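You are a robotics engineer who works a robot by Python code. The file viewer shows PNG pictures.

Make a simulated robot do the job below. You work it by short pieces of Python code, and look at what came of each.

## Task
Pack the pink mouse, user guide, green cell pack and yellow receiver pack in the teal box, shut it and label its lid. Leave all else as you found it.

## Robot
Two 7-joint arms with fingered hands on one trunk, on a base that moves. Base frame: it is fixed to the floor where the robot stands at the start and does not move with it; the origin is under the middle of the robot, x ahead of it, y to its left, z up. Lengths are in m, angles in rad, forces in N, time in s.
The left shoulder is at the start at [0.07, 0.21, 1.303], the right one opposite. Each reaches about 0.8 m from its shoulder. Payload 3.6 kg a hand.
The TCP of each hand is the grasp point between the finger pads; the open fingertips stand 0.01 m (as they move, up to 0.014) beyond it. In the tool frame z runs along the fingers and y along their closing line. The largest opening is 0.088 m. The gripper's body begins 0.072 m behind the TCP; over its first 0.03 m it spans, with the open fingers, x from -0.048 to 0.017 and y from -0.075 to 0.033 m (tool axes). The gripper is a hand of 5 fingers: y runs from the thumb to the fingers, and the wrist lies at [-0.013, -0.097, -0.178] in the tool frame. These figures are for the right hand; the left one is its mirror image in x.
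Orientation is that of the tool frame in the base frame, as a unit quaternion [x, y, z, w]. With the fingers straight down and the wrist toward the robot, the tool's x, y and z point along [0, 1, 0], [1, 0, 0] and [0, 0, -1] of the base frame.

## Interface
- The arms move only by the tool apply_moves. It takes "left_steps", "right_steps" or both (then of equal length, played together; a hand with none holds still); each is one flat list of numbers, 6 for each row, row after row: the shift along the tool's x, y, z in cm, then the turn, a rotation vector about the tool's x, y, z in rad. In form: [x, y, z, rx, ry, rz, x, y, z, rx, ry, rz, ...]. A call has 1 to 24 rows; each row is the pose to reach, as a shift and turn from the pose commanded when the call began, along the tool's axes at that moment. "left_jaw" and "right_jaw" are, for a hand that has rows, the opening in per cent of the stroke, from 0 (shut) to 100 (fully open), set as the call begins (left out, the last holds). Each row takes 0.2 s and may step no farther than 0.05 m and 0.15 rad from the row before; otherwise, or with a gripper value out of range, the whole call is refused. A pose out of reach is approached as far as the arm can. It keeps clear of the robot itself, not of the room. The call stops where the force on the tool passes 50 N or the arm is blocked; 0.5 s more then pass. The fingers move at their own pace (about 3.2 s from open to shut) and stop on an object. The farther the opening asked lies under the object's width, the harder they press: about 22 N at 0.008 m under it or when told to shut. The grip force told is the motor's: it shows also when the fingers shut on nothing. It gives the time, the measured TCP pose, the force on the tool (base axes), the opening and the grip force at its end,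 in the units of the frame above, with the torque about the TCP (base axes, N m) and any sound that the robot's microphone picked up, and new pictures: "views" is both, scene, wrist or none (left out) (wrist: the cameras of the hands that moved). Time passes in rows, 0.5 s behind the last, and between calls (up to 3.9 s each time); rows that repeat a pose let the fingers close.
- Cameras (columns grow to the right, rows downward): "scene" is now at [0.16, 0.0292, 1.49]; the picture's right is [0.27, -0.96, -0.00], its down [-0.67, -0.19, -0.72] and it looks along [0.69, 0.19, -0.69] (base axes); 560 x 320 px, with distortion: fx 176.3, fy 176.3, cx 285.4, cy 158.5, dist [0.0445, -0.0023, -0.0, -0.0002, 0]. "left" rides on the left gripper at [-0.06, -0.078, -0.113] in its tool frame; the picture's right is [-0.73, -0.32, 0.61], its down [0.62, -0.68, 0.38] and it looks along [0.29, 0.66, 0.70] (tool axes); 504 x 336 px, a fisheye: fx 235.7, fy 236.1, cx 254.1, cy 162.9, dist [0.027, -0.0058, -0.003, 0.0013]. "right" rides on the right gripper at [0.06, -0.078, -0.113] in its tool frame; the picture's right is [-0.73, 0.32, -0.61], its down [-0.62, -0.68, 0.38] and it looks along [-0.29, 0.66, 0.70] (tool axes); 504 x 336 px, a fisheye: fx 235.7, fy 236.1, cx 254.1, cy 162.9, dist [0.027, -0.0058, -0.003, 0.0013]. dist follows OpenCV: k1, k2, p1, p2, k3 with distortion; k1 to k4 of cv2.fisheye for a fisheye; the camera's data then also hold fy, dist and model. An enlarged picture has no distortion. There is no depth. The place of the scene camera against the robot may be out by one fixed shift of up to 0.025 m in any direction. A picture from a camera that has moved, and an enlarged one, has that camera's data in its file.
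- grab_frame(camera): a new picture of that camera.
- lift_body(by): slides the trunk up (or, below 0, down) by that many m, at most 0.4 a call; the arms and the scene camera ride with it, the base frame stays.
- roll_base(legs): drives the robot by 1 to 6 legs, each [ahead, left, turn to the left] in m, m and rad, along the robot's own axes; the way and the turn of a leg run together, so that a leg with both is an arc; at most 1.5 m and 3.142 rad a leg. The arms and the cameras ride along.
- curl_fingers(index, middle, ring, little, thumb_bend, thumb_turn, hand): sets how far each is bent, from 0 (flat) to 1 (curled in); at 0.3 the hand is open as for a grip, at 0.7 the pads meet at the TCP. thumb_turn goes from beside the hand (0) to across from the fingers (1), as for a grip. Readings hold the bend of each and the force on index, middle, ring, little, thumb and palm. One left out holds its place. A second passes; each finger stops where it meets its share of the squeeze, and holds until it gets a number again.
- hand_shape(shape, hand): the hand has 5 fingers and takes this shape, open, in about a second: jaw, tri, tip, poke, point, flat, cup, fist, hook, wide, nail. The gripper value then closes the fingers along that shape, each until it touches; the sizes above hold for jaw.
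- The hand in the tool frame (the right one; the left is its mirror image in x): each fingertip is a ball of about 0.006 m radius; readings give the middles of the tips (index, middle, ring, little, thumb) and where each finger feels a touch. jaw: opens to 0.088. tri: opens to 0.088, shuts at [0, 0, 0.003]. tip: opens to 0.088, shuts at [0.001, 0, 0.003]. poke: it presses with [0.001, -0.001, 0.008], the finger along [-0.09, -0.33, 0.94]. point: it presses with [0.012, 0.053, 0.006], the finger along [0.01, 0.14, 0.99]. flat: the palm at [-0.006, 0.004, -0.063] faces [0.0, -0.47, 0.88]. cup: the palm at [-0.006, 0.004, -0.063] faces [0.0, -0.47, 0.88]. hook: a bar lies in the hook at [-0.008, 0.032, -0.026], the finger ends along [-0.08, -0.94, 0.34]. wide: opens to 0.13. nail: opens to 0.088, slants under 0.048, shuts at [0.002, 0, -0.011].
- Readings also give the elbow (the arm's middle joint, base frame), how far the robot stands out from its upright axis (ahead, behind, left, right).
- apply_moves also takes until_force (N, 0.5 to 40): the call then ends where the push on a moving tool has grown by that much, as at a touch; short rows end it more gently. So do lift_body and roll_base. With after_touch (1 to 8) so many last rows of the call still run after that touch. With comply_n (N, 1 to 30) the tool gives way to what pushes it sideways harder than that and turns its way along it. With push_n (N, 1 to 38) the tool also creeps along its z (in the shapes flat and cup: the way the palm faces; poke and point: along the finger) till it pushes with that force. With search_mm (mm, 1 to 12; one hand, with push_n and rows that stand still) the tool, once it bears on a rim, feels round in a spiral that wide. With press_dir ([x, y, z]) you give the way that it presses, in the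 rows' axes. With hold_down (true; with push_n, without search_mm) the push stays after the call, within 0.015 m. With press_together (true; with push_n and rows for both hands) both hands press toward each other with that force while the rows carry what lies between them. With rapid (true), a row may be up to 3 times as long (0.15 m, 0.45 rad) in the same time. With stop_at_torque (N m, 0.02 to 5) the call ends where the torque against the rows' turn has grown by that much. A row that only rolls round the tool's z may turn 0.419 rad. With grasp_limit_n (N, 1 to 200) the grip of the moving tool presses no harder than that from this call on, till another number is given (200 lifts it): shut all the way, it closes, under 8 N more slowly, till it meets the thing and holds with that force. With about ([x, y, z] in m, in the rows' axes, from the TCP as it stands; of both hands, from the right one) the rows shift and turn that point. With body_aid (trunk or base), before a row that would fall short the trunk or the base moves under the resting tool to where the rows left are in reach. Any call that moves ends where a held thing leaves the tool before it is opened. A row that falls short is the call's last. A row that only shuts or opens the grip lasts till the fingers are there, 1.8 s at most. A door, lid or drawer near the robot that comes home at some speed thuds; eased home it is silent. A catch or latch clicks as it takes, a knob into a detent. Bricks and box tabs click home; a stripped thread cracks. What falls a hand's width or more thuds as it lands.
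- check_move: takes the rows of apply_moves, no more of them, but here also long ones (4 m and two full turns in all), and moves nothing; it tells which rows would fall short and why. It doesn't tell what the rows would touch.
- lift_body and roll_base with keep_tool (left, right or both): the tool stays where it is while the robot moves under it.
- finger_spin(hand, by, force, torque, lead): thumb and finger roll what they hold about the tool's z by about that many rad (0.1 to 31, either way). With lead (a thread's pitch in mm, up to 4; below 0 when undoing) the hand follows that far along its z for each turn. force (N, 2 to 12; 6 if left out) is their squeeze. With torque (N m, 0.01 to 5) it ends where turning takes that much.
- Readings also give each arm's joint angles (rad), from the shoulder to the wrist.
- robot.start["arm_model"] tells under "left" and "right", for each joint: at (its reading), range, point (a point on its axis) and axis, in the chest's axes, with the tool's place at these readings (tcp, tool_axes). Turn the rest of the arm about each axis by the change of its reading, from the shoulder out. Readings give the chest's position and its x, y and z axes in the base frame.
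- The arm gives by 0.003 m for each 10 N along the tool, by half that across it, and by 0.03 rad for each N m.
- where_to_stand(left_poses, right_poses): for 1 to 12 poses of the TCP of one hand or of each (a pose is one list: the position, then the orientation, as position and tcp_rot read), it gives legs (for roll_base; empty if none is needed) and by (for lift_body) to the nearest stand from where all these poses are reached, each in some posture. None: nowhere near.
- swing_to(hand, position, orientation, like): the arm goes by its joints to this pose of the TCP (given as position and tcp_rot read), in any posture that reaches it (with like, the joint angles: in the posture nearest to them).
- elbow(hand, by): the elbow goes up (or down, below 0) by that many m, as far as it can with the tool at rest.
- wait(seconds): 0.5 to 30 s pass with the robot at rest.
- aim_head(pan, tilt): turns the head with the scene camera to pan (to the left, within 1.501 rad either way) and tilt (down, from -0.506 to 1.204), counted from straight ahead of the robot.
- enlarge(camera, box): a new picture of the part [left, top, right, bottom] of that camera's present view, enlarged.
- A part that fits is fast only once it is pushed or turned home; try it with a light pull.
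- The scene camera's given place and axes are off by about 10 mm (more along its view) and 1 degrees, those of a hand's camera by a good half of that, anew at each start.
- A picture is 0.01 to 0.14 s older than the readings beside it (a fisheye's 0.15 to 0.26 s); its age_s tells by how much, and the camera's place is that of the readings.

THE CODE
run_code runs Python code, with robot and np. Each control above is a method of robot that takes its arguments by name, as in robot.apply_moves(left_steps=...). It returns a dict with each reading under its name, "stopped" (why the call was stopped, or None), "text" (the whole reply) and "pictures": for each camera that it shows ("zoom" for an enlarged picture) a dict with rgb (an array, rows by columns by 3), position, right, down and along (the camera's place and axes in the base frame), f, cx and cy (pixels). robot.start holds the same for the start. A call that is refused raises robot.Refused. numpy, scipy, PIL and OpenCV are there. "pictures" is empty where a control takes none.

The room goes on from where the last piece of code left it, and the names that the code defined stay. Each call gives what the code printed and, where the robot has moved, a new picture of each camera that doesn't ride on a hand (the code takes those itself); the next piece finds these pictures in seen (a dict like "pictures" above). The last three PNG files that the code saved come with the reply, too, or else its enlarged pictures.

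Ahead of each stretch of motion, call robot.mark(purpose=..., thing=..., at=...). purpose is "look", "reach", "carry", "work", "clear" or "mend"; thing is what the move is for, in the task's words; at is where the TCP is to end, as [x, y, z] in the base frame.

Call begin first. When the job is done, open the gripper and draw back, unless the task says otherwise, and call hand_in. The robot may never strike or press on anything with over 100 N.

Request:
begin()

```text
The code runs in /workdir/runs/start0.
time: 0.0
left_position: [0.4828, 0.1793, 0.9338]
left_tcp_rot: [0.707, 0.707, 0.0, -0.001]
left_contact_force: [0.5, 1.1, -0.1]
left_ft_torque: [0.0, 0.0, 0.06]
left_grip_width: 0.0876
left_gripper_force: 0.0
left_shape: jaw
left_bend: [0.3, 0.3, 0.3, 0.3, 0.3, 0.97]
left_finger forces: [0.0, 0.0, 0.0, 0.0, 0.1, 0.0]
left_fingertips: [[-0.0046, 0.0491, 0.0021], [0.0085, 0.0504, 0.003], [0.0228, 0.0508, -0.0002], [0.0356, 0.0483, -0.0165], [-0.0002, -0.0507, 0.0005]]
left_joint angles: [0.115, 0.34, -0.304, 2.019, 0.126, -1.41, 0.415]
left_elbow: [0.1314, 0.3049, 1.0178]
right_position: [0.4713, -0.228, 0.9941]
right_tcp_rot: [0.707, 0.707, -0.001, -0.001]
right_contact_force: [0.6, -0.4, -0.3]
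right_ft_torque: [0.03, 0.01, -0.01]
right_grip_width: 0.0874
right_gripper_force: 0.0
right_shape: jaw
right_bend: [0.3, 0.3, 0.3, 0.3, 0.3, 0.97]
right_finger forces: [0.0, 0.0, 0.1, 0.0, 0.1, 0.0]
right_fingertips: [[0.0046, 0.0494, 0.0014], [-0.009, 0.0507, 0.0026], [-0.023, 0.0499, -0.0001], [-0.0361, 0.0482, -0.0158], [-0.0001, -0.05, 0.001]]
right_joint angles: [0.293, 0.822, -0.492, 2.169, 0.464, -1.41, 0.757]
right_elbow: [0.1576, -0.4252, 1.1007]
trunk travel left (down, up): [-0.839, 0.101]
robot x, y, heading: [0.0026, -0.0029, 0.005]
stands out: [0.547, 0.267, 0.37, 0.504]
chest position: [0.0019, 0.0008, 1.3017]
chest axes: [[1.0, 0.0, -0.002], [0.0, 1.0, 0.0004], [0.002, -0.0004, 1.0]]
head pan, tilt: [0.271, 0.766]
at 0 s; pictures: scene
```

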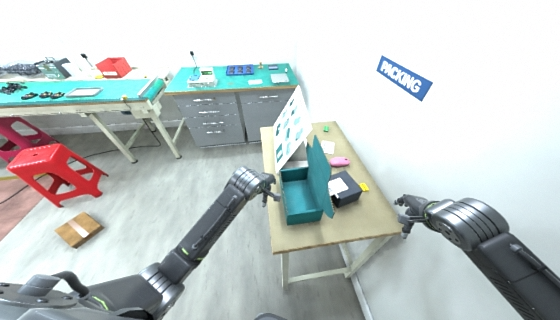

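```python
print(robot.start.keys())
print(robot.start['arm_model'])
p=robot.start['pictures']['scene']
print({k:v for k,v in p.items() if k!='rgb'})
r=robot.enlarge(camera='scene',box=[240,70,420,260])
print(r['text'])
print({k:v for k,v in r['pictures']['zoom'].items() if k!='rgb'}, r['pictures']['zoom']['rgb'].shape)
r=robot.enlarge(camera='scene',box=[270,140,380,230])
r=robot.enlarge(camera='scene',box=[260,80,360,180])
```

```text
dict_keys(['stopped', 'text', 'time', 'left_position', 'left_tcp_rot', 'left_contact_force', 'left_ft_torque', 'left_grip_width', 'left_gripper_force', 'left_shape', 'left_bend', 'left_finger forces', 'left_fingertips', 'left_joint angles', 'left_elbow', 'right_position', 'right_tcp_rot', 'right_contact_force', 'right_ft_torque', 'right_grip_width', 'right_gripper_force', 'right_shape', 'right_bend', 'right_finger forces', 'right_fingertips', 'right_joint angles', 'right_elbow', 'trunk travel left (down, up)', 'robot x, y, heading', 'stands out', 'chest position', 'chest axes', 'head pan, tilt', 'pictures', 'arm_model'])
{'left': {'at': [0.11554, 0.34016, -0.30386, 2.01882, 0.12549, -1.4097, 0.41574], 'range': [[-1.15192, 2.96706], [-0.40143, 2.56563], [-2.56563, 2.56563], [0.03491, 2.51327], [-2.86234, 2.86234], [-1.41372, 1.41372], [-3.00197, 3.00197]], 'point': [[0.0674, 0.1429, 0.0002], [0.0674, 0.2108, 0.0002], [0.0776, 0.2415, -0.086], [0.1293, 0.3049, -0.2867], [0.2204, 0.2729, -0.2722], [0.3821, 0.194, -0.1895], [0.4153, 0.1939, -0.2334]], 'axis': [[0.0, -1.0, 0.0004], [0.9931, 0.0, 0.1173], [-0.1106, -0.3333, 0.9363], [-0.2598, -0.8996, -0.3509], [-0.8167, 0.3986, -0.4173], [-0.3222, -0.9149, -0.2432], [-0.6036, 0.0006, 0.7973]], 'slides': [False, False, False, False, False, False, False], 'tcp': [0.4794, 0.1812, -0.3672], 'tool_axes':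 [[0.0003, 1.0, -0.0005], [1.0, -0.0003, 0.0022], [0.0022, -0.0005, -1.0]]}, 'right': {'at': [0.29287, 0.82188, -0.49148, 2.16944, 0.46461, -1.41005, 0.75747], 'range': [[-1.15192, 2.96706], [-0.40143, 2.56563], [-2.56563, 2.56563], [0.03491, 2.51327], [-2.86234, 2.86234], [-1.41372, 1.41372], [-3.00197, 3.00197]], 'point': [[0.0674, -0.1418, 0.0003], [0.0674, -0.2098, 0.0004], [0.0856, -0.2772, -0.0596], [0.1556, -0.4252, -0.2016], [0.2381, -0.3743, -0.19], [0.3705, -0.24, -0.1295], [0.4037, -0.24, -0.1733]], 'axis': [[0.0, -1.0, 0.0004], [-0.9568, -0.0001, -0.2906], [0.1979, -0.7327, -0.6511], [0.2638, -0.6, 0.7553], [0.6683, 0.6783, 0.3053], [0.5475, -0.7265, 0.4154], [0.6041, -0.0004, -0.7969]], 'slides': [False, False, False, False, False, False, False], 'tcp': [0.4679, -0.2275, -0.3071], 'tool_axes': [[0.0002, 1.0, -0.0004], [1.0, -0.0002, 0.0028], [0.0028, -0.0004, -1.0]]}}
{'position': array([0.16  , 0.0292, 1.49  ]), 'right': array([ 2.680e-01, -9.634e-01, -9.000e-04]), 'down': array([-0.6691, -0.1854, -0.7197]), 'along': array([ 0.6932,  0.1935, -0.6943]), 'f': 176.3, 'cx': 285.4, 'cy': 158.5, 'fy': 176.3, 'dist': array([ 0.0445, -0.0023, -0.    , -0.0002,  0.    ]), 'model': 'radial', 'age_s': 0.045}
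1.70 times; it has an f, cx and cy of its own
{'position': array([0.16  , 0.0292, 1.49  ]), 'right': array([ 2.680e-01, -9.634e-01, -9.000e-04]), 'down': array([-0.6691, -0.1854, -0.7197]), 'along': array([ 0.6932,  0.1935, -0.6943]), 'f': 299.6, 'cx': 206.6, 'cy': 148.3, 'age_s': 0.045} (318, 560, 3)
at 0 s; pictures: 002_zoom.png, 003_zoom.png, 004_zoom.png
```

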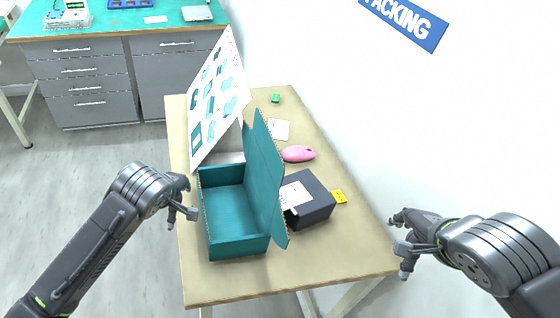

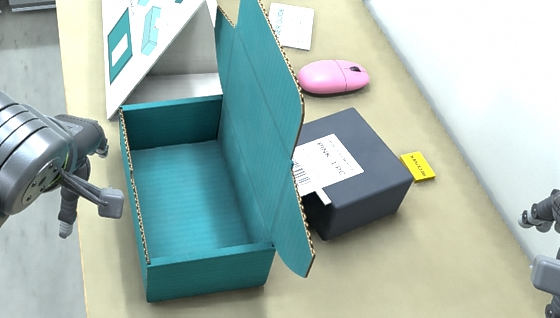

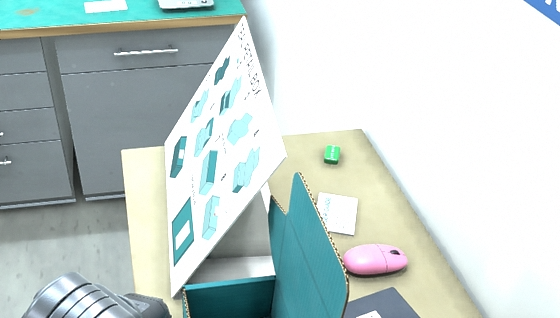

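```python
import cv2
from PIL import Image
from scipy.spatial.transform import Rotation as Rot
def save(p,name,s=1):
    im=Image.fromarray(p['rgb'].astype(np.uint8))
    if s!=1: im=im.resize((int(im.width*s),int(im.height*s)),Image.BICUBIC)
    im.save(name)
def zoom(box,cam='scene',name=None,s=2):
    r=robot.enlarge(camera=cam,box=list(box)); p=r['pictures']['zoom']
    if name: save(p,name,s)
    return p
def ray(p,u,v):
    fx=p['f'];fy=p.get('fy',fx)
    K=np.array([[fx,0,p['cx']],[0,fy,p['cy']],[0,0,1.]])
    pt=np.array([[[u,v]]],float)
    if 'dist' in p and p.get('model')=='radial': x,y=cv2.undistortPoints(pt,K,np.array(p['dist'],float))[0,0]
    elif 'dist' in p: x,y=cv2.fisheye.undistortPoints(pt,K,np.array(p['dist'],float)[:4])[0,0]
    else: x,y=(u-p['cx'])/fx,(v-p['cy'])/fy
    d=np.array(p['right'])*x+np.array(p['down'])*y+np.array(p['along'])
    return np.array(p['position'],float),d/np.linalg.norm(d)
def onz(p,u,v,z):
    o,d=ray(p,u,v); return o+d*(z-o[2])/d[2]
def proj(p,P):
    P=np.array(P,float)-p['position']
    c=np.array([P@p['right'],P@p['down'],P@p['along']])
    fx=p['f'];fy=p.get('fy',fx)
    x,y=c[0]/c[2],c[1]/c[2]
    if 'dist' in p and p.get('model')=='radial':
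        k=p['dist'];r2=x*x+y*y;s=1+k[0]*r2+k[1]*r2*r2+k[4]*r2**3
        x,y=x*s+2*k[2]*x*y+k[3]*(r2+2*x*x),y*s+k[2]*(r2+2*y*y)+2*k[3]*x*y
    elif 'dist' in p:
        k=p['dist'];r=np.hypot(c[0],c[1]);th=np.arctan2(r,c[2]);td=th*(1+k[0]*th**2+k[1]*th**4+k[2]*th**6+k[3]*th**8)
        x,y=c[0]/r*td,c[1]/r*td
    return np.array([fx*x+p['cx'],fy*y+p['cy']])
def tri(obs):
    A=np.zeros((3,3));b=np.zeros(3);rs=[]
    for p,u,v in obs:
        o,d=ray(p,u,v);M=np.eye(3)-np.outer(d,d);A+=M;b+=M@o;rs.append((o,M))
    X=np.linalg.solve(A,b)
    return X,[float(np.linalg.norm(M@(X-o))) for o,M in rs]
np.set_printoptions(precision=4,suppress=True)
A1=zoom([272,160,342,230],name='a1.png')
A2=zoom([315,160,375,215],name='a2.png')
A3=zoom([300,115,360,175],name='a3.png')
A0=robot.grab_frame(camera='scene')['pictures']['scene']
```

```text
at 0 s; pictures: a1.png, a2.png, a3.png
```

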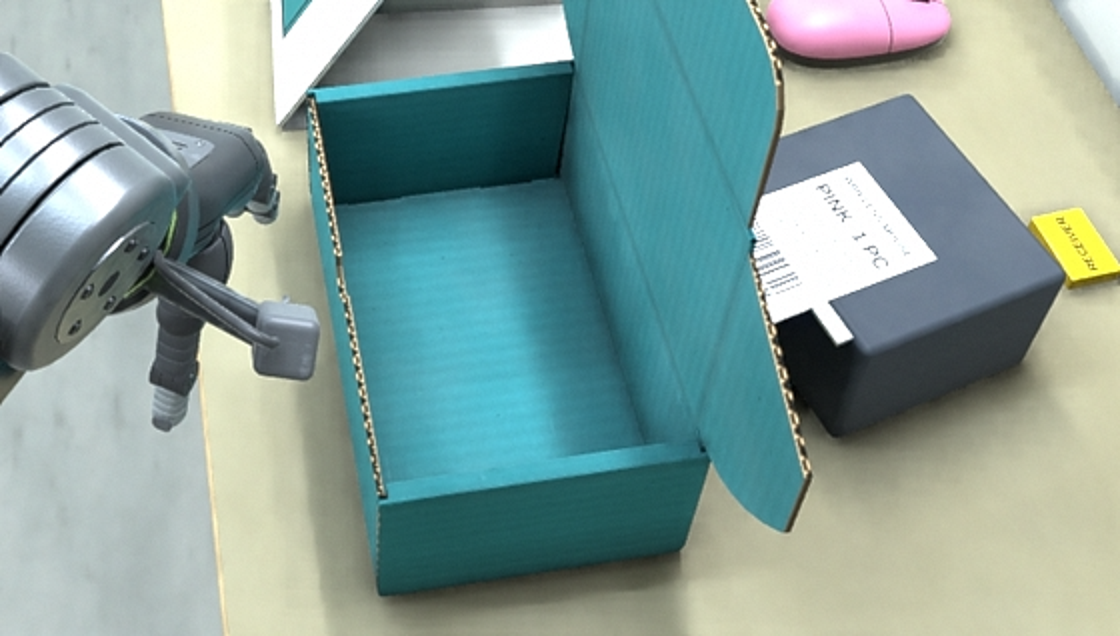

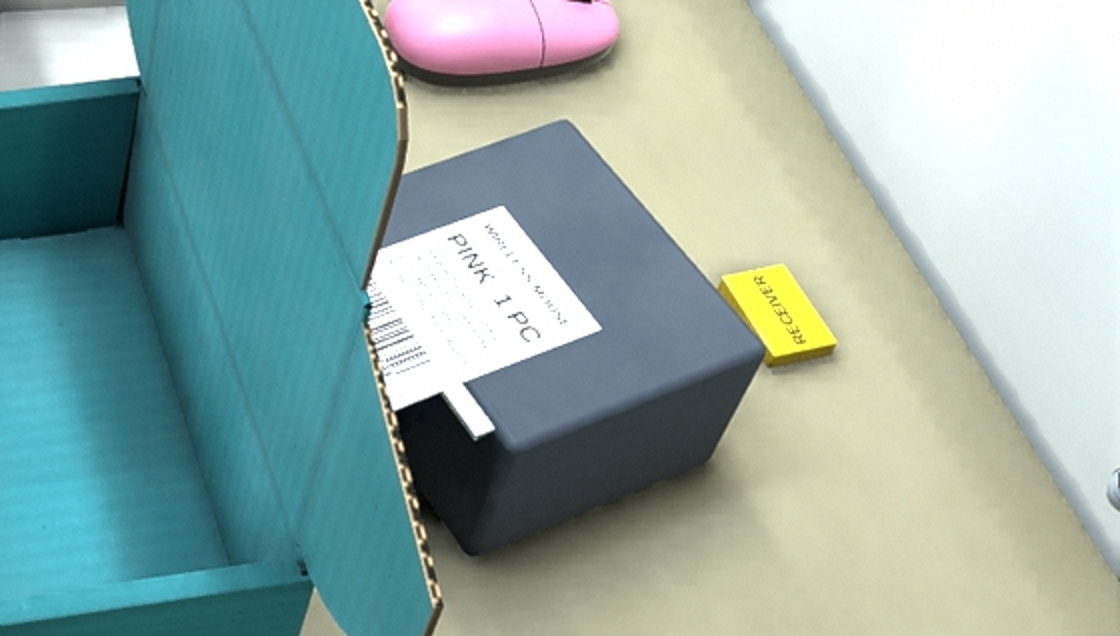

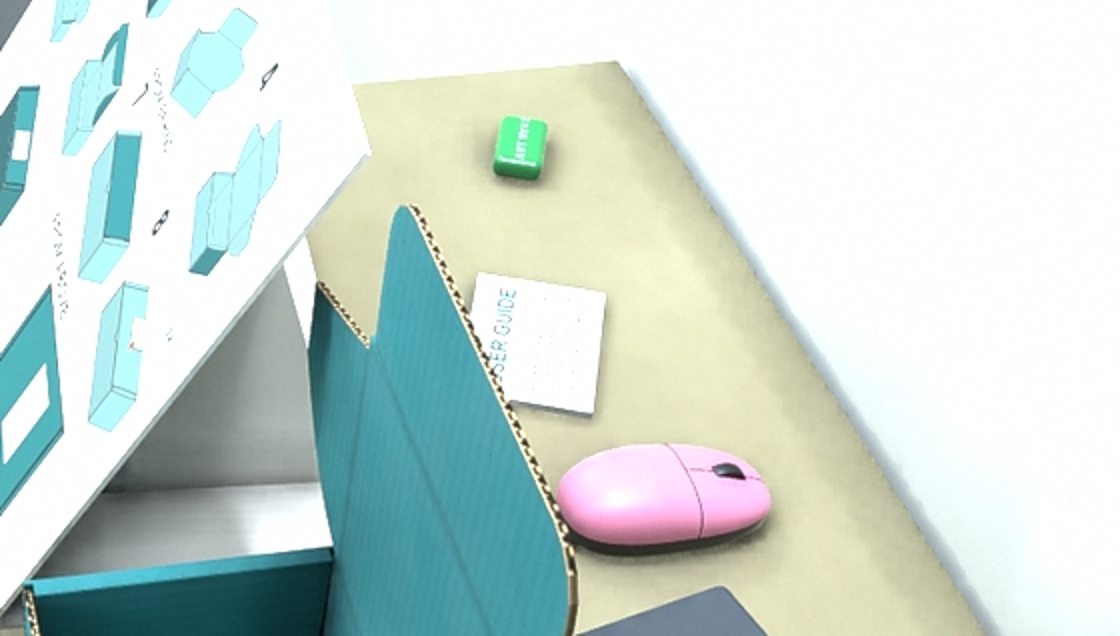

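```python
AL=robot.grab_frame(camera='left')['pictures']['left'];save(AL,'l.png',2)
AR=robot.grab_frame(camera='right')['pictures']['right'];save(AR,'r.png',2)
A4=zoom([265,85,325,175],name='a4.png')
print({k:v for k,v in AL.items() if k!='rgb'})
print({k:v for k,v in AR.items() if k!='rgb'})
```

```text
{'position': array([0.406 , 0.1198, 1.0466]), 'right': array([-0.3248, -0.7242, -0.6083]), 'down': array([-0.6812,  0.6253, -0.3807]), 'along': array([ 0.6561,  0.2907, -0.6965]), 'f': 235.7, 'cx': 254.1, 'cy': 162.9, 'fy': 236.1, 'dist': array([ 0.027 , -0.0058, -0.003 ,  0.0013]), 'model': 'fisheye', 'age_s': 0.183}
{'position': array([ 0.3952, -0.1677,  1.1082]), 'right': array([ 0.3228, -0.726 ,  0.6072]), 'down': array([-0.6819, -0.6233, -0.3827]), 'along': array([ 0.6564, -0.2906, -0.6963]), 'f': 235.7, 'cx': 254.1, 'cy': 162.9, 'fy': 236.1, 'dist': array([ 0.027 , -0.0058, -0.003 ,  0.0013]), 'model': 'fisheye', 'age_s': 0.195}
at 0 s; pictures: l.png, r.png, a4.png
```

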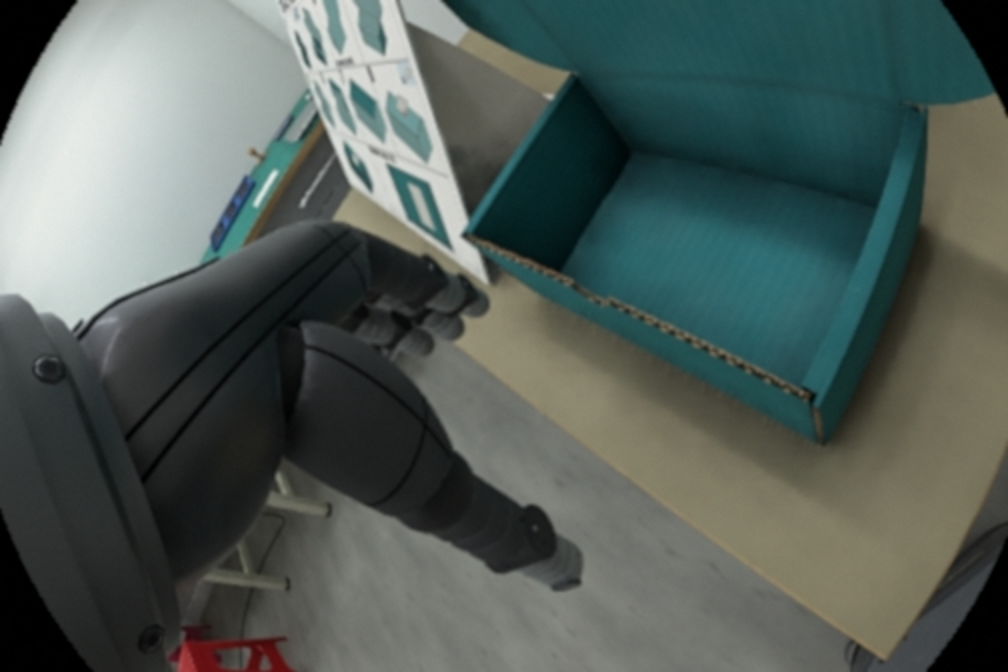

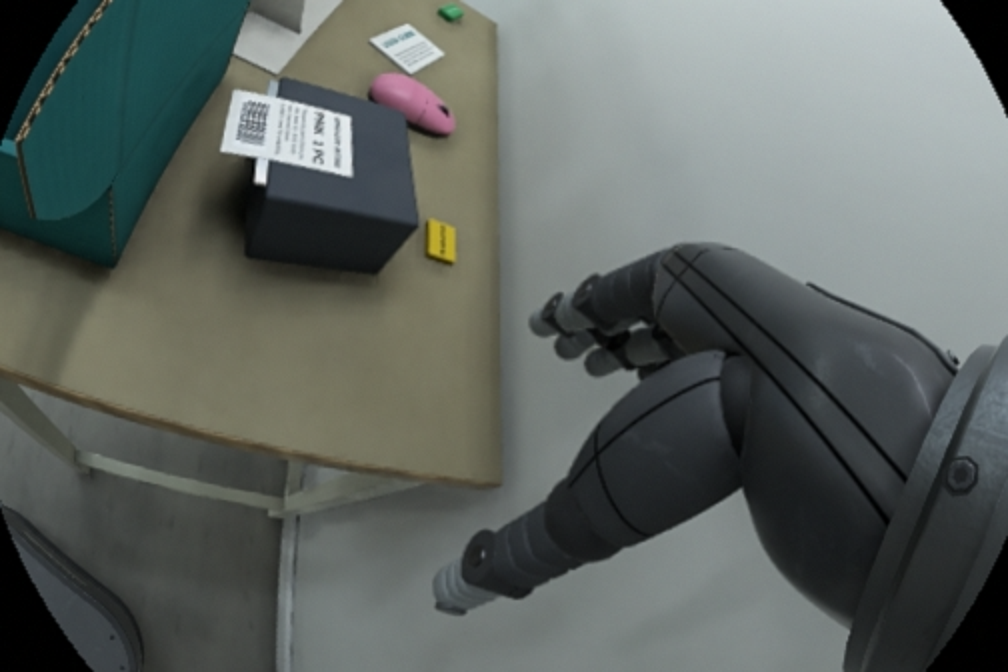

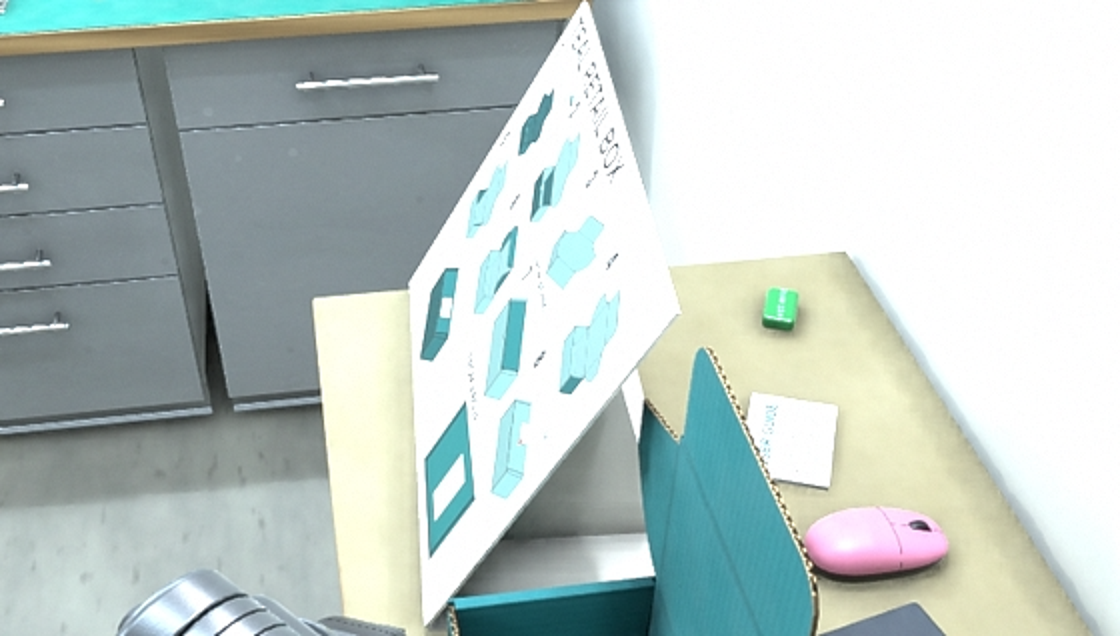

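```python
def T(*obs):
    X,e=tri([(p,(u-.5)/2,(v-.5)/2) for p,u,v in obs]);return X,np.round(e,4)
print('box near-front top',T((A1,381,500),(AL,815,400)))
print('box near-front bottom',T((A1,381,595),(AL,822,444)))
print('box far-front top',T((A1,309,92),(AL,465,234)))
print('box far-back top',T((A1,574,62),(AL,574,73)))
print('box near-back top',T((A1,707,453),(AL,926,108),(AR,112,188)))
print('box near-back bottom',T((A1,683,549),(AR,113,267)))
print('inner far-back floor',T((A1,560,177),(AL,631,150)))
print('label corner',T((A2,601,328),(AR,353,177)))
print('label corner',T((A2,503,206),(AR,351,117)))
print('recv',T((A2,836,343),(AR,455,261)))
print('recv',T((A2,783,264),(AR,456,226)))
print('disp bottom',T((A2,474,556),(AR,246,257)))
print('disp bottom',T((A2,707,463),(AR,377,274)))
print('guide',T((A3,593,413),(AR,444,54)), T((A3,606,292),(AR,407,23)),T((A3,478,272),(AR,370,40)))
print('cell',T((A3,521,140),(AR,451,11)))
print('table corner L',tri([(A0,272.5,253),(AL,443,329)]))
print('table corner R',tri([(A0,404,231),(AR,250,242)]))
# card
C=zoom([268,84,318,174]);save(C,'c.png',2)
```

```text
box near-front top (array([0.4301, 0.1049, 0.9641]), array([0.0069, 0.0069]))
box near-front bottom (array([0.4326, 0.1038, 0.8906]), array([0.0051, 0.0051]))
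box far-front top (array([0.7443, 0.2205, 0.8144]), array([0.0039, 0.0039]))
box far-back top (array([0.744 , 0.0682, 0.8676]), array([0.0142, 0.0142]))
box near-back top (array([ 0.5058, -0.0203,  0.8899]), array([0.0221, 0.0104, 0.0121]))
box near-back bottom (array([ 0.5068, -0.0207,  0.815 ]), array([0.0184, 0.0184]))
inner far-back floor (array([0.7327, 0.0687, 0.7828]), array([0.0146, 0.0146]))
label corner (array([ 0.6816, -0.1083,  0.8384]), array([0.0144, 0.0144]))
label corner (array([ 0.7291, -0.0667,  0.8444]), array([0.0141, 0.0141]))
recv (array([ 0.8266, -0.2447,  0.6932]), array([0.0123, 0.0123]))
recv (array([ 0.8534, -0.2166,  0.7127]), array([0.0108, 0.0108]))
disp bottom (array([ 0.5899, -0.0811,  0.7982]), array([0.0185, 0.0185]))
disp bottom (array([ 0.6939, -0.1739,  0.7492]), array([0.0162, 0.0162]))
guide (array([ 0.9592, -0.0389,  0.809 ]), array([0.0096, 0.0096])) (array([ 0.9357, -0.0089,  0.8623]), array([0.0335, 0.0335])) (array([1.0357, 0.0569, 0.7663]), array([0.0474, 0.0474]))
cell (array([1.2426, 0.0434, 0.7635]), array([0.0165, 0.0165]))
table corner L (array([0.3505, 0.1269, 0.8496]), [0.0005518957286246853, 0.000551895728624637])
table corner R (array([ 0.4063, -0.181 ,  1.0862]), [0.0003988061217796132, 0.0003988061217796376])
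at 0 s; pictures: c.png
```

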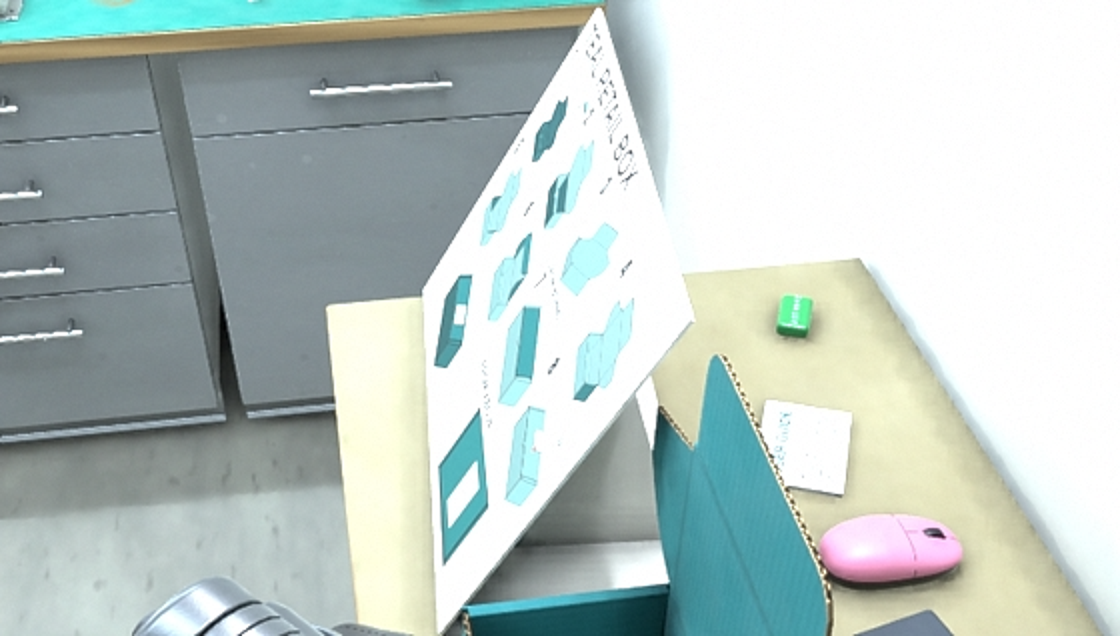

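```python
C=zoom([268,82,318,178])
# card corners as rays from earlier picture, re-projected to sharper tiles
def dirproj(p,d): return proj(p,np.array(p['position'])+d)
cs=[(586,0),(680,312),(424,626),(409,286)]
ds=[ray(A4,u/2,v/2)[1] for u,v in cs]
W,H=1100,1000
out=np.zeros((H,W,3),np.uint8)
for box in ([265,80,325,130],[265,105,325,155],[265,128,325,178]):
    p=zoom(box)
    src=np.float32([dirproj(p,d) for d in ds])
    M=cv2.getPerspectiveTransform(src,np.float32([[0,0],[W,0],[W,H],[0,H]]))
    w=cv2.warpPerspective(p['rgb'],M,(W,H),flags=cv2.INTER_CUBIC)
    m=cv2.warpPerspective(np.pad(np.ones((p['rgb'].shape[0]-6,p['rgb'].shape[1]-6),np.uint8),3),M,(W,H))>0
    out[m]=w[m]
Image.fromarray(out).save('card.png')
p=zoom([130,0,260,150],cam='left',name='cl.png')
```

```text
at 0 s; pictures: card.png, cl.png
```

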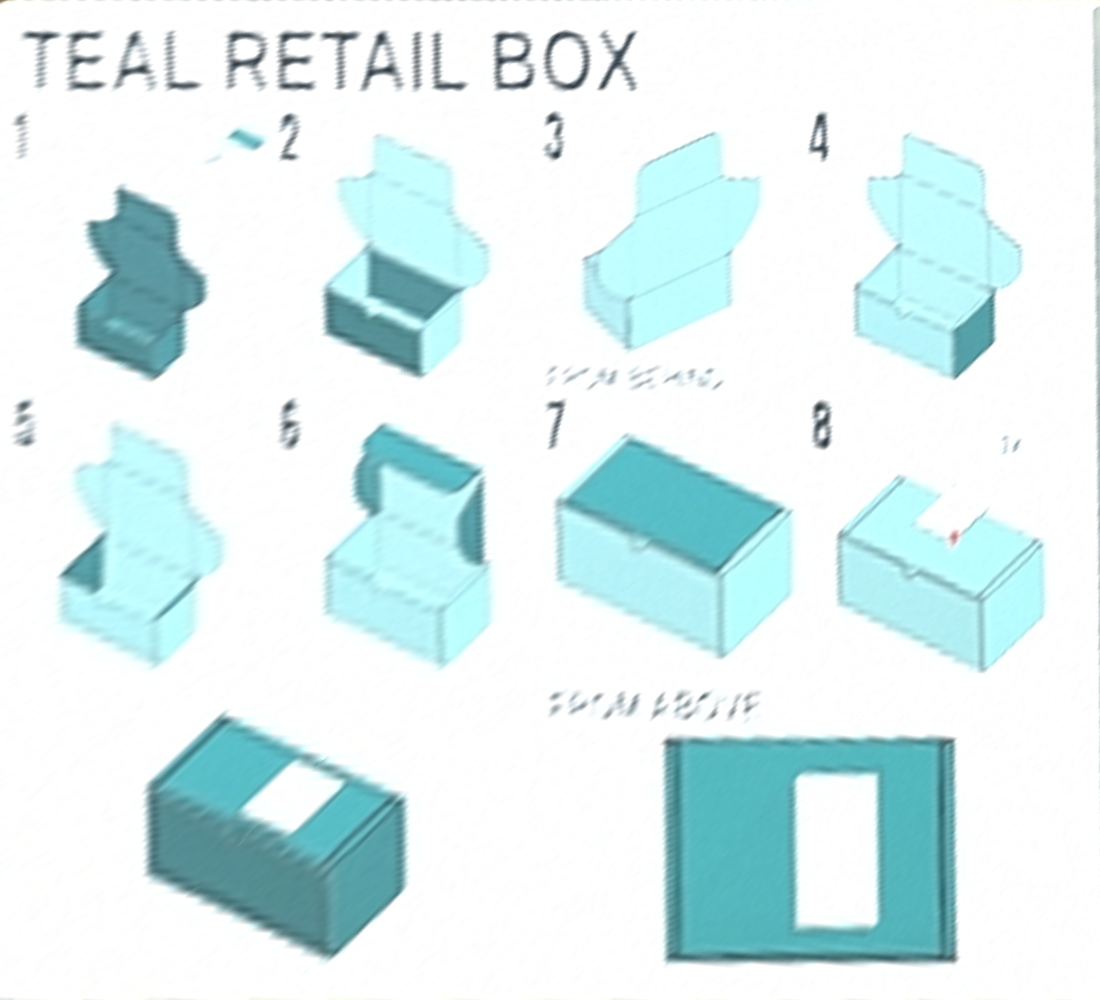

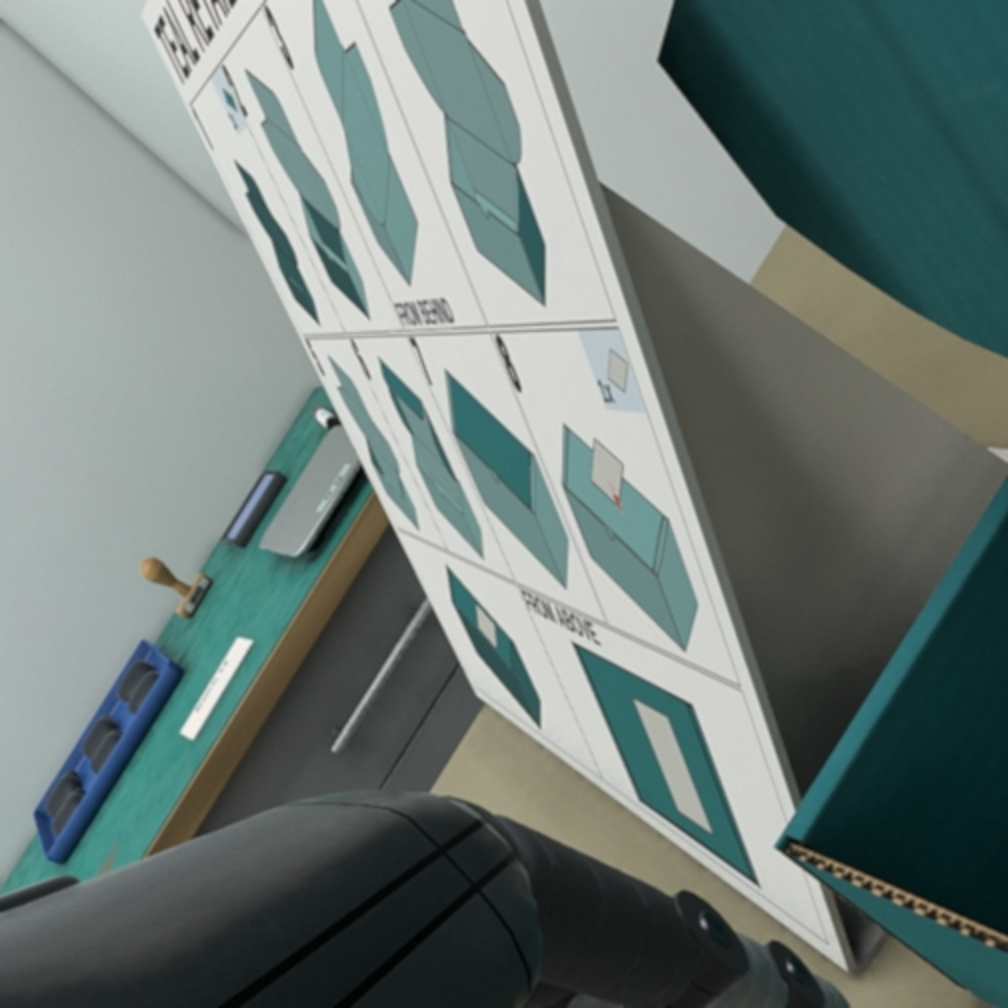

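```python
HL=zoom([245,165,300,215],name='hl.png')
HR=zoom([380,190,435,245],name='hr.png')
S0=robot.start
def pose(r,h): return np.array(r[h+'_position'],float),Rot.from_quat(r[h+'_tcp_rot']).as_matrix()
def tips(r,h):
    p,R=pose(r,h);return np.array(r[h+'_fingertips'])@R.T+p
def draw(p,pts,name,s=2,lines=()):
    im=cv2.resize(p['rgb'].astype(np.uint8),None,fx=s,fy=s,interpolation=cv2.INTER_CUBIC).copy()
    f=lambda P:tuple(int(round(x)) for x in (proj(p,P)+.5)*s-.5)
    for P in pts: cv2.circle(im,f(P),4,(255,0,0),1)
    for a,b in lines:
        a=np.array(a);b=np.array(b)
        for t in np.linspace(0,.9,10): cv2.line(im,f(a+(b-a)*t),f(a+(b-a)*(t+.1)),(255,0,0),1)
    Image.fromarray(im).save(name)
draw(HL,tips(S0,'left'),'hl.png');draw(HR,tips(S0,'right'),'hr.png')
draw(AL,tips(S0,'left'),'l.png');draw(AR,tips(S0,'right'),'r.png')
Image.fromarray(np.vstack([np.array(Image.open('l.png')),np.array(Image.open('r.png'))])).save('lr.png')
import os
os.remove('l.png');os.remove('r.png')
```

```text
at 0 s; pictures: hl.png, hr.png, lr.png
```

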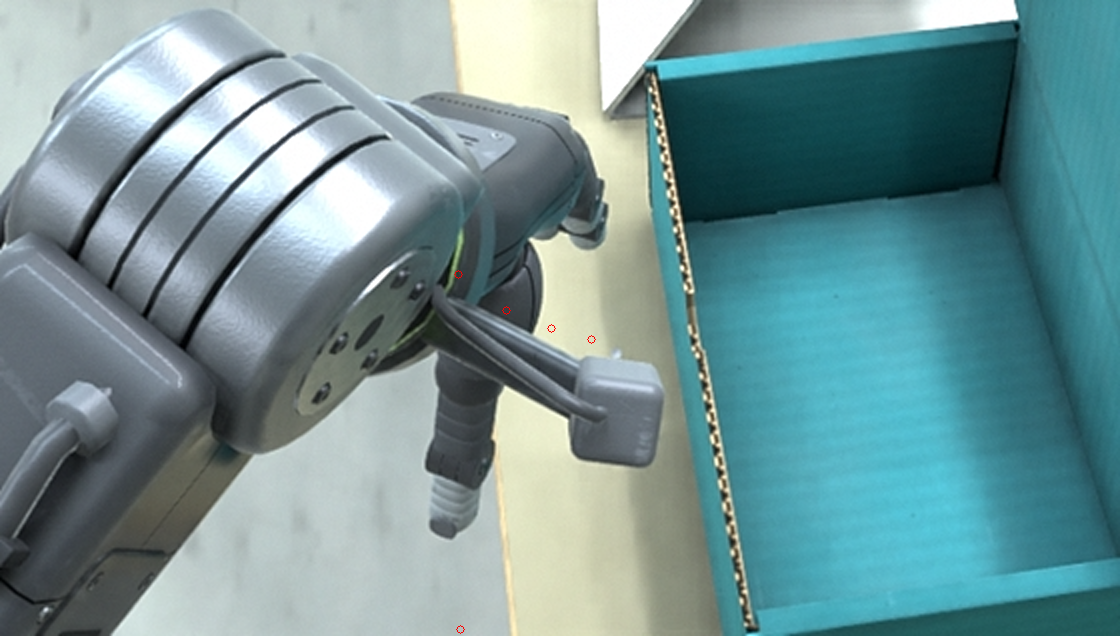

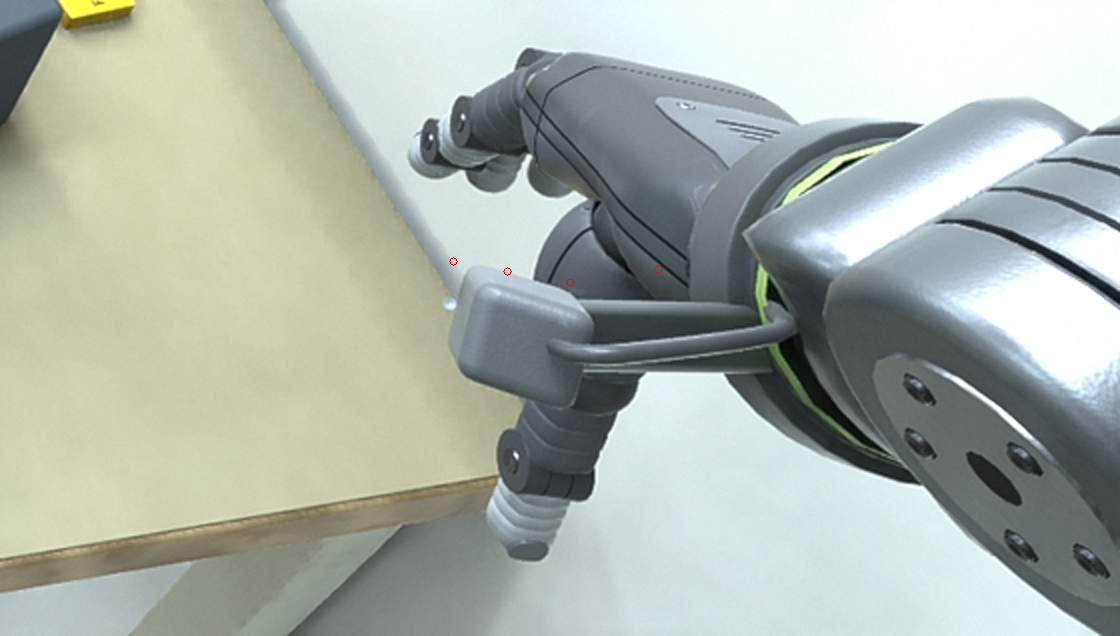

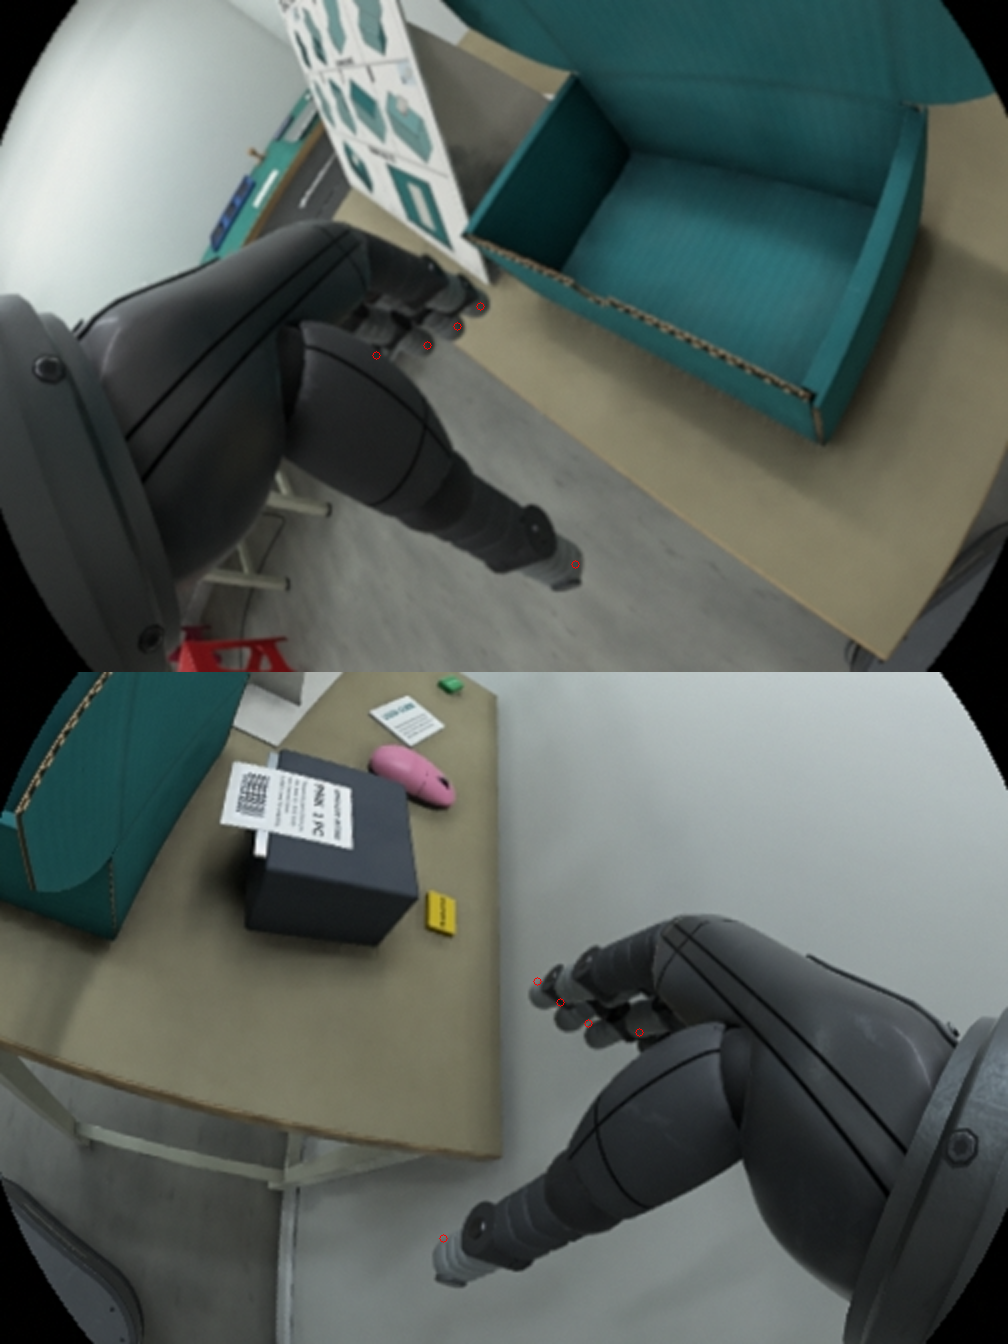

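```python
from scipy.optimize import least_squares
CAL={'scene':np.zeros(9),'left':np.zeros(6),'right':np.zeros(6)}
def tag(p,cam,head=0.): p['cam']=cam;p['head']=head;return p
for p in (A0,A1,A2,A3,A4,HL,HR): tag(p,'scene')
tag(AL,'left');tag(AR,'right')
def cor(p,cal=None):
    cal=cal or CAL; c=cal[p['cam']]
    R=np.array([p['right'],p['down'],p['along']]).T
    pos=np.array(p['position'])+R@c[:3]
    if p['cam']=='scene': pos=pos+Rot.from_euler('z',p['head']).apply(c[6:9])
    R=R@Rot.from_rotvec(c[3:6]).as_matrix()
    q=dict(p);q.update(position=pos,right=R[:,0],down=R[:,1],along=R[:,2]);return q
tl,tr=tips(S0,'left'),tips(S0,'right')
# (picture,u2,v2,point or name,sigma in 2x px)
OBS=[(HL,452,515,tl[4],6),(HL,588,230,tl[0],6),(HR,512,525,tr[4],7),(HR,432,157,tr[0],5),(HR,491,168,tr[1],5),(HR,553,173,tr[2],5),
(AL,476,302,tl[0],3),(AL,450,326,tl[1],3),(AL,419,343,tl[2],3),(AL,569,567,tl[4],4),
(AR,543,323,tr[0],3),(AR,568,346,tr[1],3),(AR,598,363,tr[2],3),(AR,448,588,tr[4],4)]
def add(name,*o):
    for p,u,v in o: OBS.append((p,u,v,name,1.5 if p['f']<400 else 3))
add('b_nft',(A1,381,500),(AL,818,403));add('b_nfb',(A1,381,595),(AL,823,444));add('b_fft',(A1,307,91),(AL,463,234))
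add('b_fbt',(A1,574,60),(AL,574,73));add('b_nbt',(A1,707,455),(AL,927,108),(AR,113,188));add('b_nbb',(A1,683,549),(AR,114,267))
add('ifl',(A1,560,177),(AL,631,150))
add('lab1',(A2,601,328),(AR,353,177));add('lab2',(A2,503,206),(AR,351,117))
add('rc1',(A2,836,343),(AR,455,261));add('rc2',(A2,783,264),(AR,456,226))
add('t_d1',(A2,474,556),(AR,246,257));add('t_d2',(A2,707,463),(AR,377,274))
add('g1',(A3,593,413),(AR,411,73));add('g2',(A3,606,292),(AR,444,54));add('g3',(A3,478,272),(AR,407,23))
add('cell',(A3,521,140),(AR,451,11));add('t_fr',(A3,618,62),(AR,497,24))
add('t_nl',(A0,545.5,506.5),(AL,884,657));add('t_card',(A1,277,127),(AL,491,284))
def boxpts(b,zt):
    x,y,yaw,L,W,H=b;ex=np.array([np.cos(yaw),np.sin(yaw),0]);ey=np.array([-np.sin(yaw),np.cos(yaw),0]);c=np.array([x,y,zt]);d={}
    for a,sa in (('n',-1),('f',1)):
        for bb,sb in (('f',1),('b',-1)):
            for cc,h in (('t',H),('b',0)): d['b_'+a+bb+cc]=c+ex*sa*L/2+ey*sb*W/2+[0,0,h]
    return d
PTS={};BOX=np.array([.58,.08,.15,.22,.14,.08]);ZT=0.8
def BA(verbose=True):
    global CAL,BOX,ZT
    names=sorted({o[3] for o in OBS if isinstance(o[3],str) and not o[3].startswith('b_')})
    for n in names:
        if n not in PTS:
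            o=[o for o in OBS if isinstance(o[3],str) and o[3]==n][0];PTS[n]=onz(cor(o[0]),o[1]/2,o[2]/2,ZT+.03)
    x0=np.concatenate([CAL['scene'],CAL['left'],CAL['right'],BOX,[ZT]]+[PTS[n] for n in names])
    sig=np.array([.007,.007,.012,.012,.012,.012,.015,.015,.015]+[.004,.004,.006,.007,.007,.007]*2)
    def unpack(x):
        cal={'scene':x[:9],'left':x[9:15],'right':x[15:21]};P=boxpts(x[21:27],x[27])
        for i,n in enumerate(names):P[n]=x[28+3*i:31+3*i]
        return cal,P
    def res(x):
        cal,P=unpack(x);r=[];cc={}
        for p,u,v,n,s in OBS:
            if id(p) not in cc: cc[id(p)]=cor(p,cal)
            r+=list((proj(cc[id(p)],P[n] if isinstance(n,str) else n)*2+.5-[u,v])/s)
        r+=list(x[:21]/sig)
        r+=[(P[n][2]-x[27])/.001 for n in names if n.startswith('t_')]
        r+=[(P[n][2]-x[27]-.004)/.003 for n in names if n in('g1','g2','g3')]
        return np.array(r)
    s=least_squares(res,x0,loss='soft_l1',f_scale=2,x_scale=.01)
    CAL,P=unpack(s.x);PTS.update(P);BOX=s.x[21:27];ZT=s.x[27]
    sd=np.sqrt(np.diag(np.linalg.pinv(s.jac.T@s.jac)))
    print(CAL,'\nbox',BOX,sd[21:27],'zt',ZT,sd[27])
    r=res(s.x)[:2*len(OBS)].reshape(-1,2)
    for o,e in zip(OBS,r):
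        if np.hypot(*e)>2: print('res',o[1:4],e)
    if verbose:
        for n in P: print(n,P[n])
BA()
```

```text
{'scene': array([ 0.0008,  0.0028, -0.0005, -0.0222, -0.0037, -0.0037, -0.0083,
       -0.006 , -0.0087]), 'left': array([ 0.0018, -0.0013,  0.003 , -0.0114, -0.0011, -0.0123]), 'right': array([-0.0035, -0.0031,  0.0035,  0.009 ,  0.0063,  0.0001])} 
box [0.571  0.0835 0.4317 0.217  0.1348 0.0835] [0.0021 0.0009 0.0043 0.0019 0.001  0.0017] zt 0.7992792586141039 0.0030694723608341926
b_nft [0.4443 0.0993 0.8828]
b_nfb [0.4443 0.0993 0.7993]
b_nbt [ 0.5007 -0.0231  0.8828]
b_nbb [ 0.5007 -0.0231  0.7993]
b_fft [0.6414 0.1901 0.8828]
b_ffb [0.6414 0.1901 0.7993]
b_fbt [0.6978 0.0677 0.8828]
b_fbb [0.6978 0.0677 0.7993]
cell [1.1289 0.0276 0.8056]
g1 [ 0.9001 -0.0372  0.8036]
g2 [ 1.0005 -0.035   0.803 ]
g3 [0.9994 0.0356 0.8028]
ifl [0.687  0.0682 0.8048]
lab1 [ 0.6327 -0.1107  0.8726]
lab2 [ 0.6782 -0.0732  0.874 ]
rc1 [ 0.7018 -0.2138  0.8083]
rc2 [ 0.7351 -0.1946  0.8103]
t_card [0.6826 0.222  0.7993]
t_d1 [ 0.574  -0.0847  0.7995]
t_d2 [ 0.6392 -0.1677  0.7993]
t_fr [ 1.242  -0.0237  0.7992]
t_nl [0.3393 0.1252 0.799 ]
at 0 s; pictures: none, as the robot has not moved
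```

```python
def Z(p,u,v,z): return onz(cor(p),(u-.5)/2,(v-.5)/2,z)
def TT(*obs):
    X,e=tri([(cor(p),(u-.5)/2,(v-.5)/2) for p,u,v in obs]);return X,np.round(e,4)
print('table nr',Z(AR,501,484,ZT),'fl',Z(A4,313,298,ZT),'fr',Z(A4,846,252,ZT))
print('card bottom',Z(A4,409,286,ZT),Z(A4,424,626,ZT))
print('card base corner',Z(AR,277,73,ZT),Z(AR,343,0,ZT))
print('lid: near flap front-outer',TT((A1,806,472),(AR,19,143)),'near flap lower',TT((A1,789,531),(AR,34,218)),'corner',TT((A1,752,240),(AR,8,140)))
def projN(p,P):
    P=P-p['position'];c=np.stack([P@p['right'],P@p['down'],P@p['along']],-1)
    fx=p['f'];fy=p.get('fy',fx);x,y=c[...,0]/c[...,2],c[...,1]/c[...,2]
    if 'dist' in p and p.get('model')=='radial':
        k=p['dist'];r2=np.minimum(x*x+y*y,8);s=1+k[0]*r2+k[1]*r2*r2;x,y=x*s,y*s
    elif 'dist' in p:
        k=p['dist'];r=np.hypot(c[...,0],c[...,1]);th=np.arctan2(r,c[...,2]);td=th*(1+k[0]*th**2+k[1]*th**4+k[2]*th**6+k[3]*th**8);x,y=c[...,0]/r*td,c[...,1]/r*td
    u,v=fx*x+p['cx'],fy*y+p['cy'];u=np.where(c[...,2]>0,u,-10)
    return u.astype(np.float32),v.astype(np.float32)
def ortho(p,z,xr,yr,res,grid,name=None):
    xs=np.arange(xr[1],xr[0],-res);ys=np.arange(yr[1],yr[0],-res)
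    X,Y=np.meshgrid(xs,ys,indexing='ij');u,v=projN(cor(p),np.stack([X,Y,np.full_like(X,z)],-1))
    im=cv2.remap(p['rgb'].astype(np.uint8),u,v,cv2.INTER_CUBIC).copy();ov=im.copy()
    for x in np.arange(np.ceil(xr[0]/grid)*grid,xr[1],grid):
        i=int(round((xr[1]-x)/res));cv2.line(ov,(0,i),(len(ys),i),(255,0,0),1);cv2.putText(im,'%.2f'%x,(0,i-2),0,.4,(255,0,0));cv2.putText(ov,'%.2f'%x,(0,i-2),0,.4,(255,0,0))
    for y in np.arange(np.ceil(yr[0]/grid)*grid,yr[1],grid):
        j=int(round((yr[1]-y)/res));cv2.line(ov,(j,0),(j,len(xs)),(255,0,0),1);cv2.putText(im,'%.2f'%y,(j+2,12),0,.4,(255,0,0));cv2.putText(ov,'%.2f'%y,(j+2,12),0,.4,(255,0,0))
    im=(im*.65+ov*.35).astype(np.uint8)
    if name:Image.fromarray(im).save(name)
    return im
ortho(A0,0,(-.5,3),(-1,2.5),.004,.5,'floor.png')
A5=tag(zoom([250,110,410,260]),'scene')
ortho(A5,ZT,(.25,1.35),(-.45,.6),.0011,.1,'top.png')
zoom([0,0,170,150],cam='right',name='rz.png');
```

```text
table nr [ 0.5544 -0.3452  0.7993] fl [1.0314 0.4452 0.7993] fr [ 1.2429 -0.0235  0.7993]
card bottom [1.0738 0.3657 0.7993] [0.6838 0.224  0.7993]
card base corner [0.7472 0.043  0.7993] [0.9408 0.1114 0.7993]
lid: near flap front-outer (array([ 0.4443, -0.0479,  0.9807]), array([0.001, 0.001])) near flap lower (array([ 0.4429, -0.0494,  0.9429]), array([0.0006, 0.0006])) corner (array([ 0.4727, -0.029 ,  1.0003]), array([0.0401, 0.0401]))
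at 0 s; pictures: floor.png, top.png, rz.png
```

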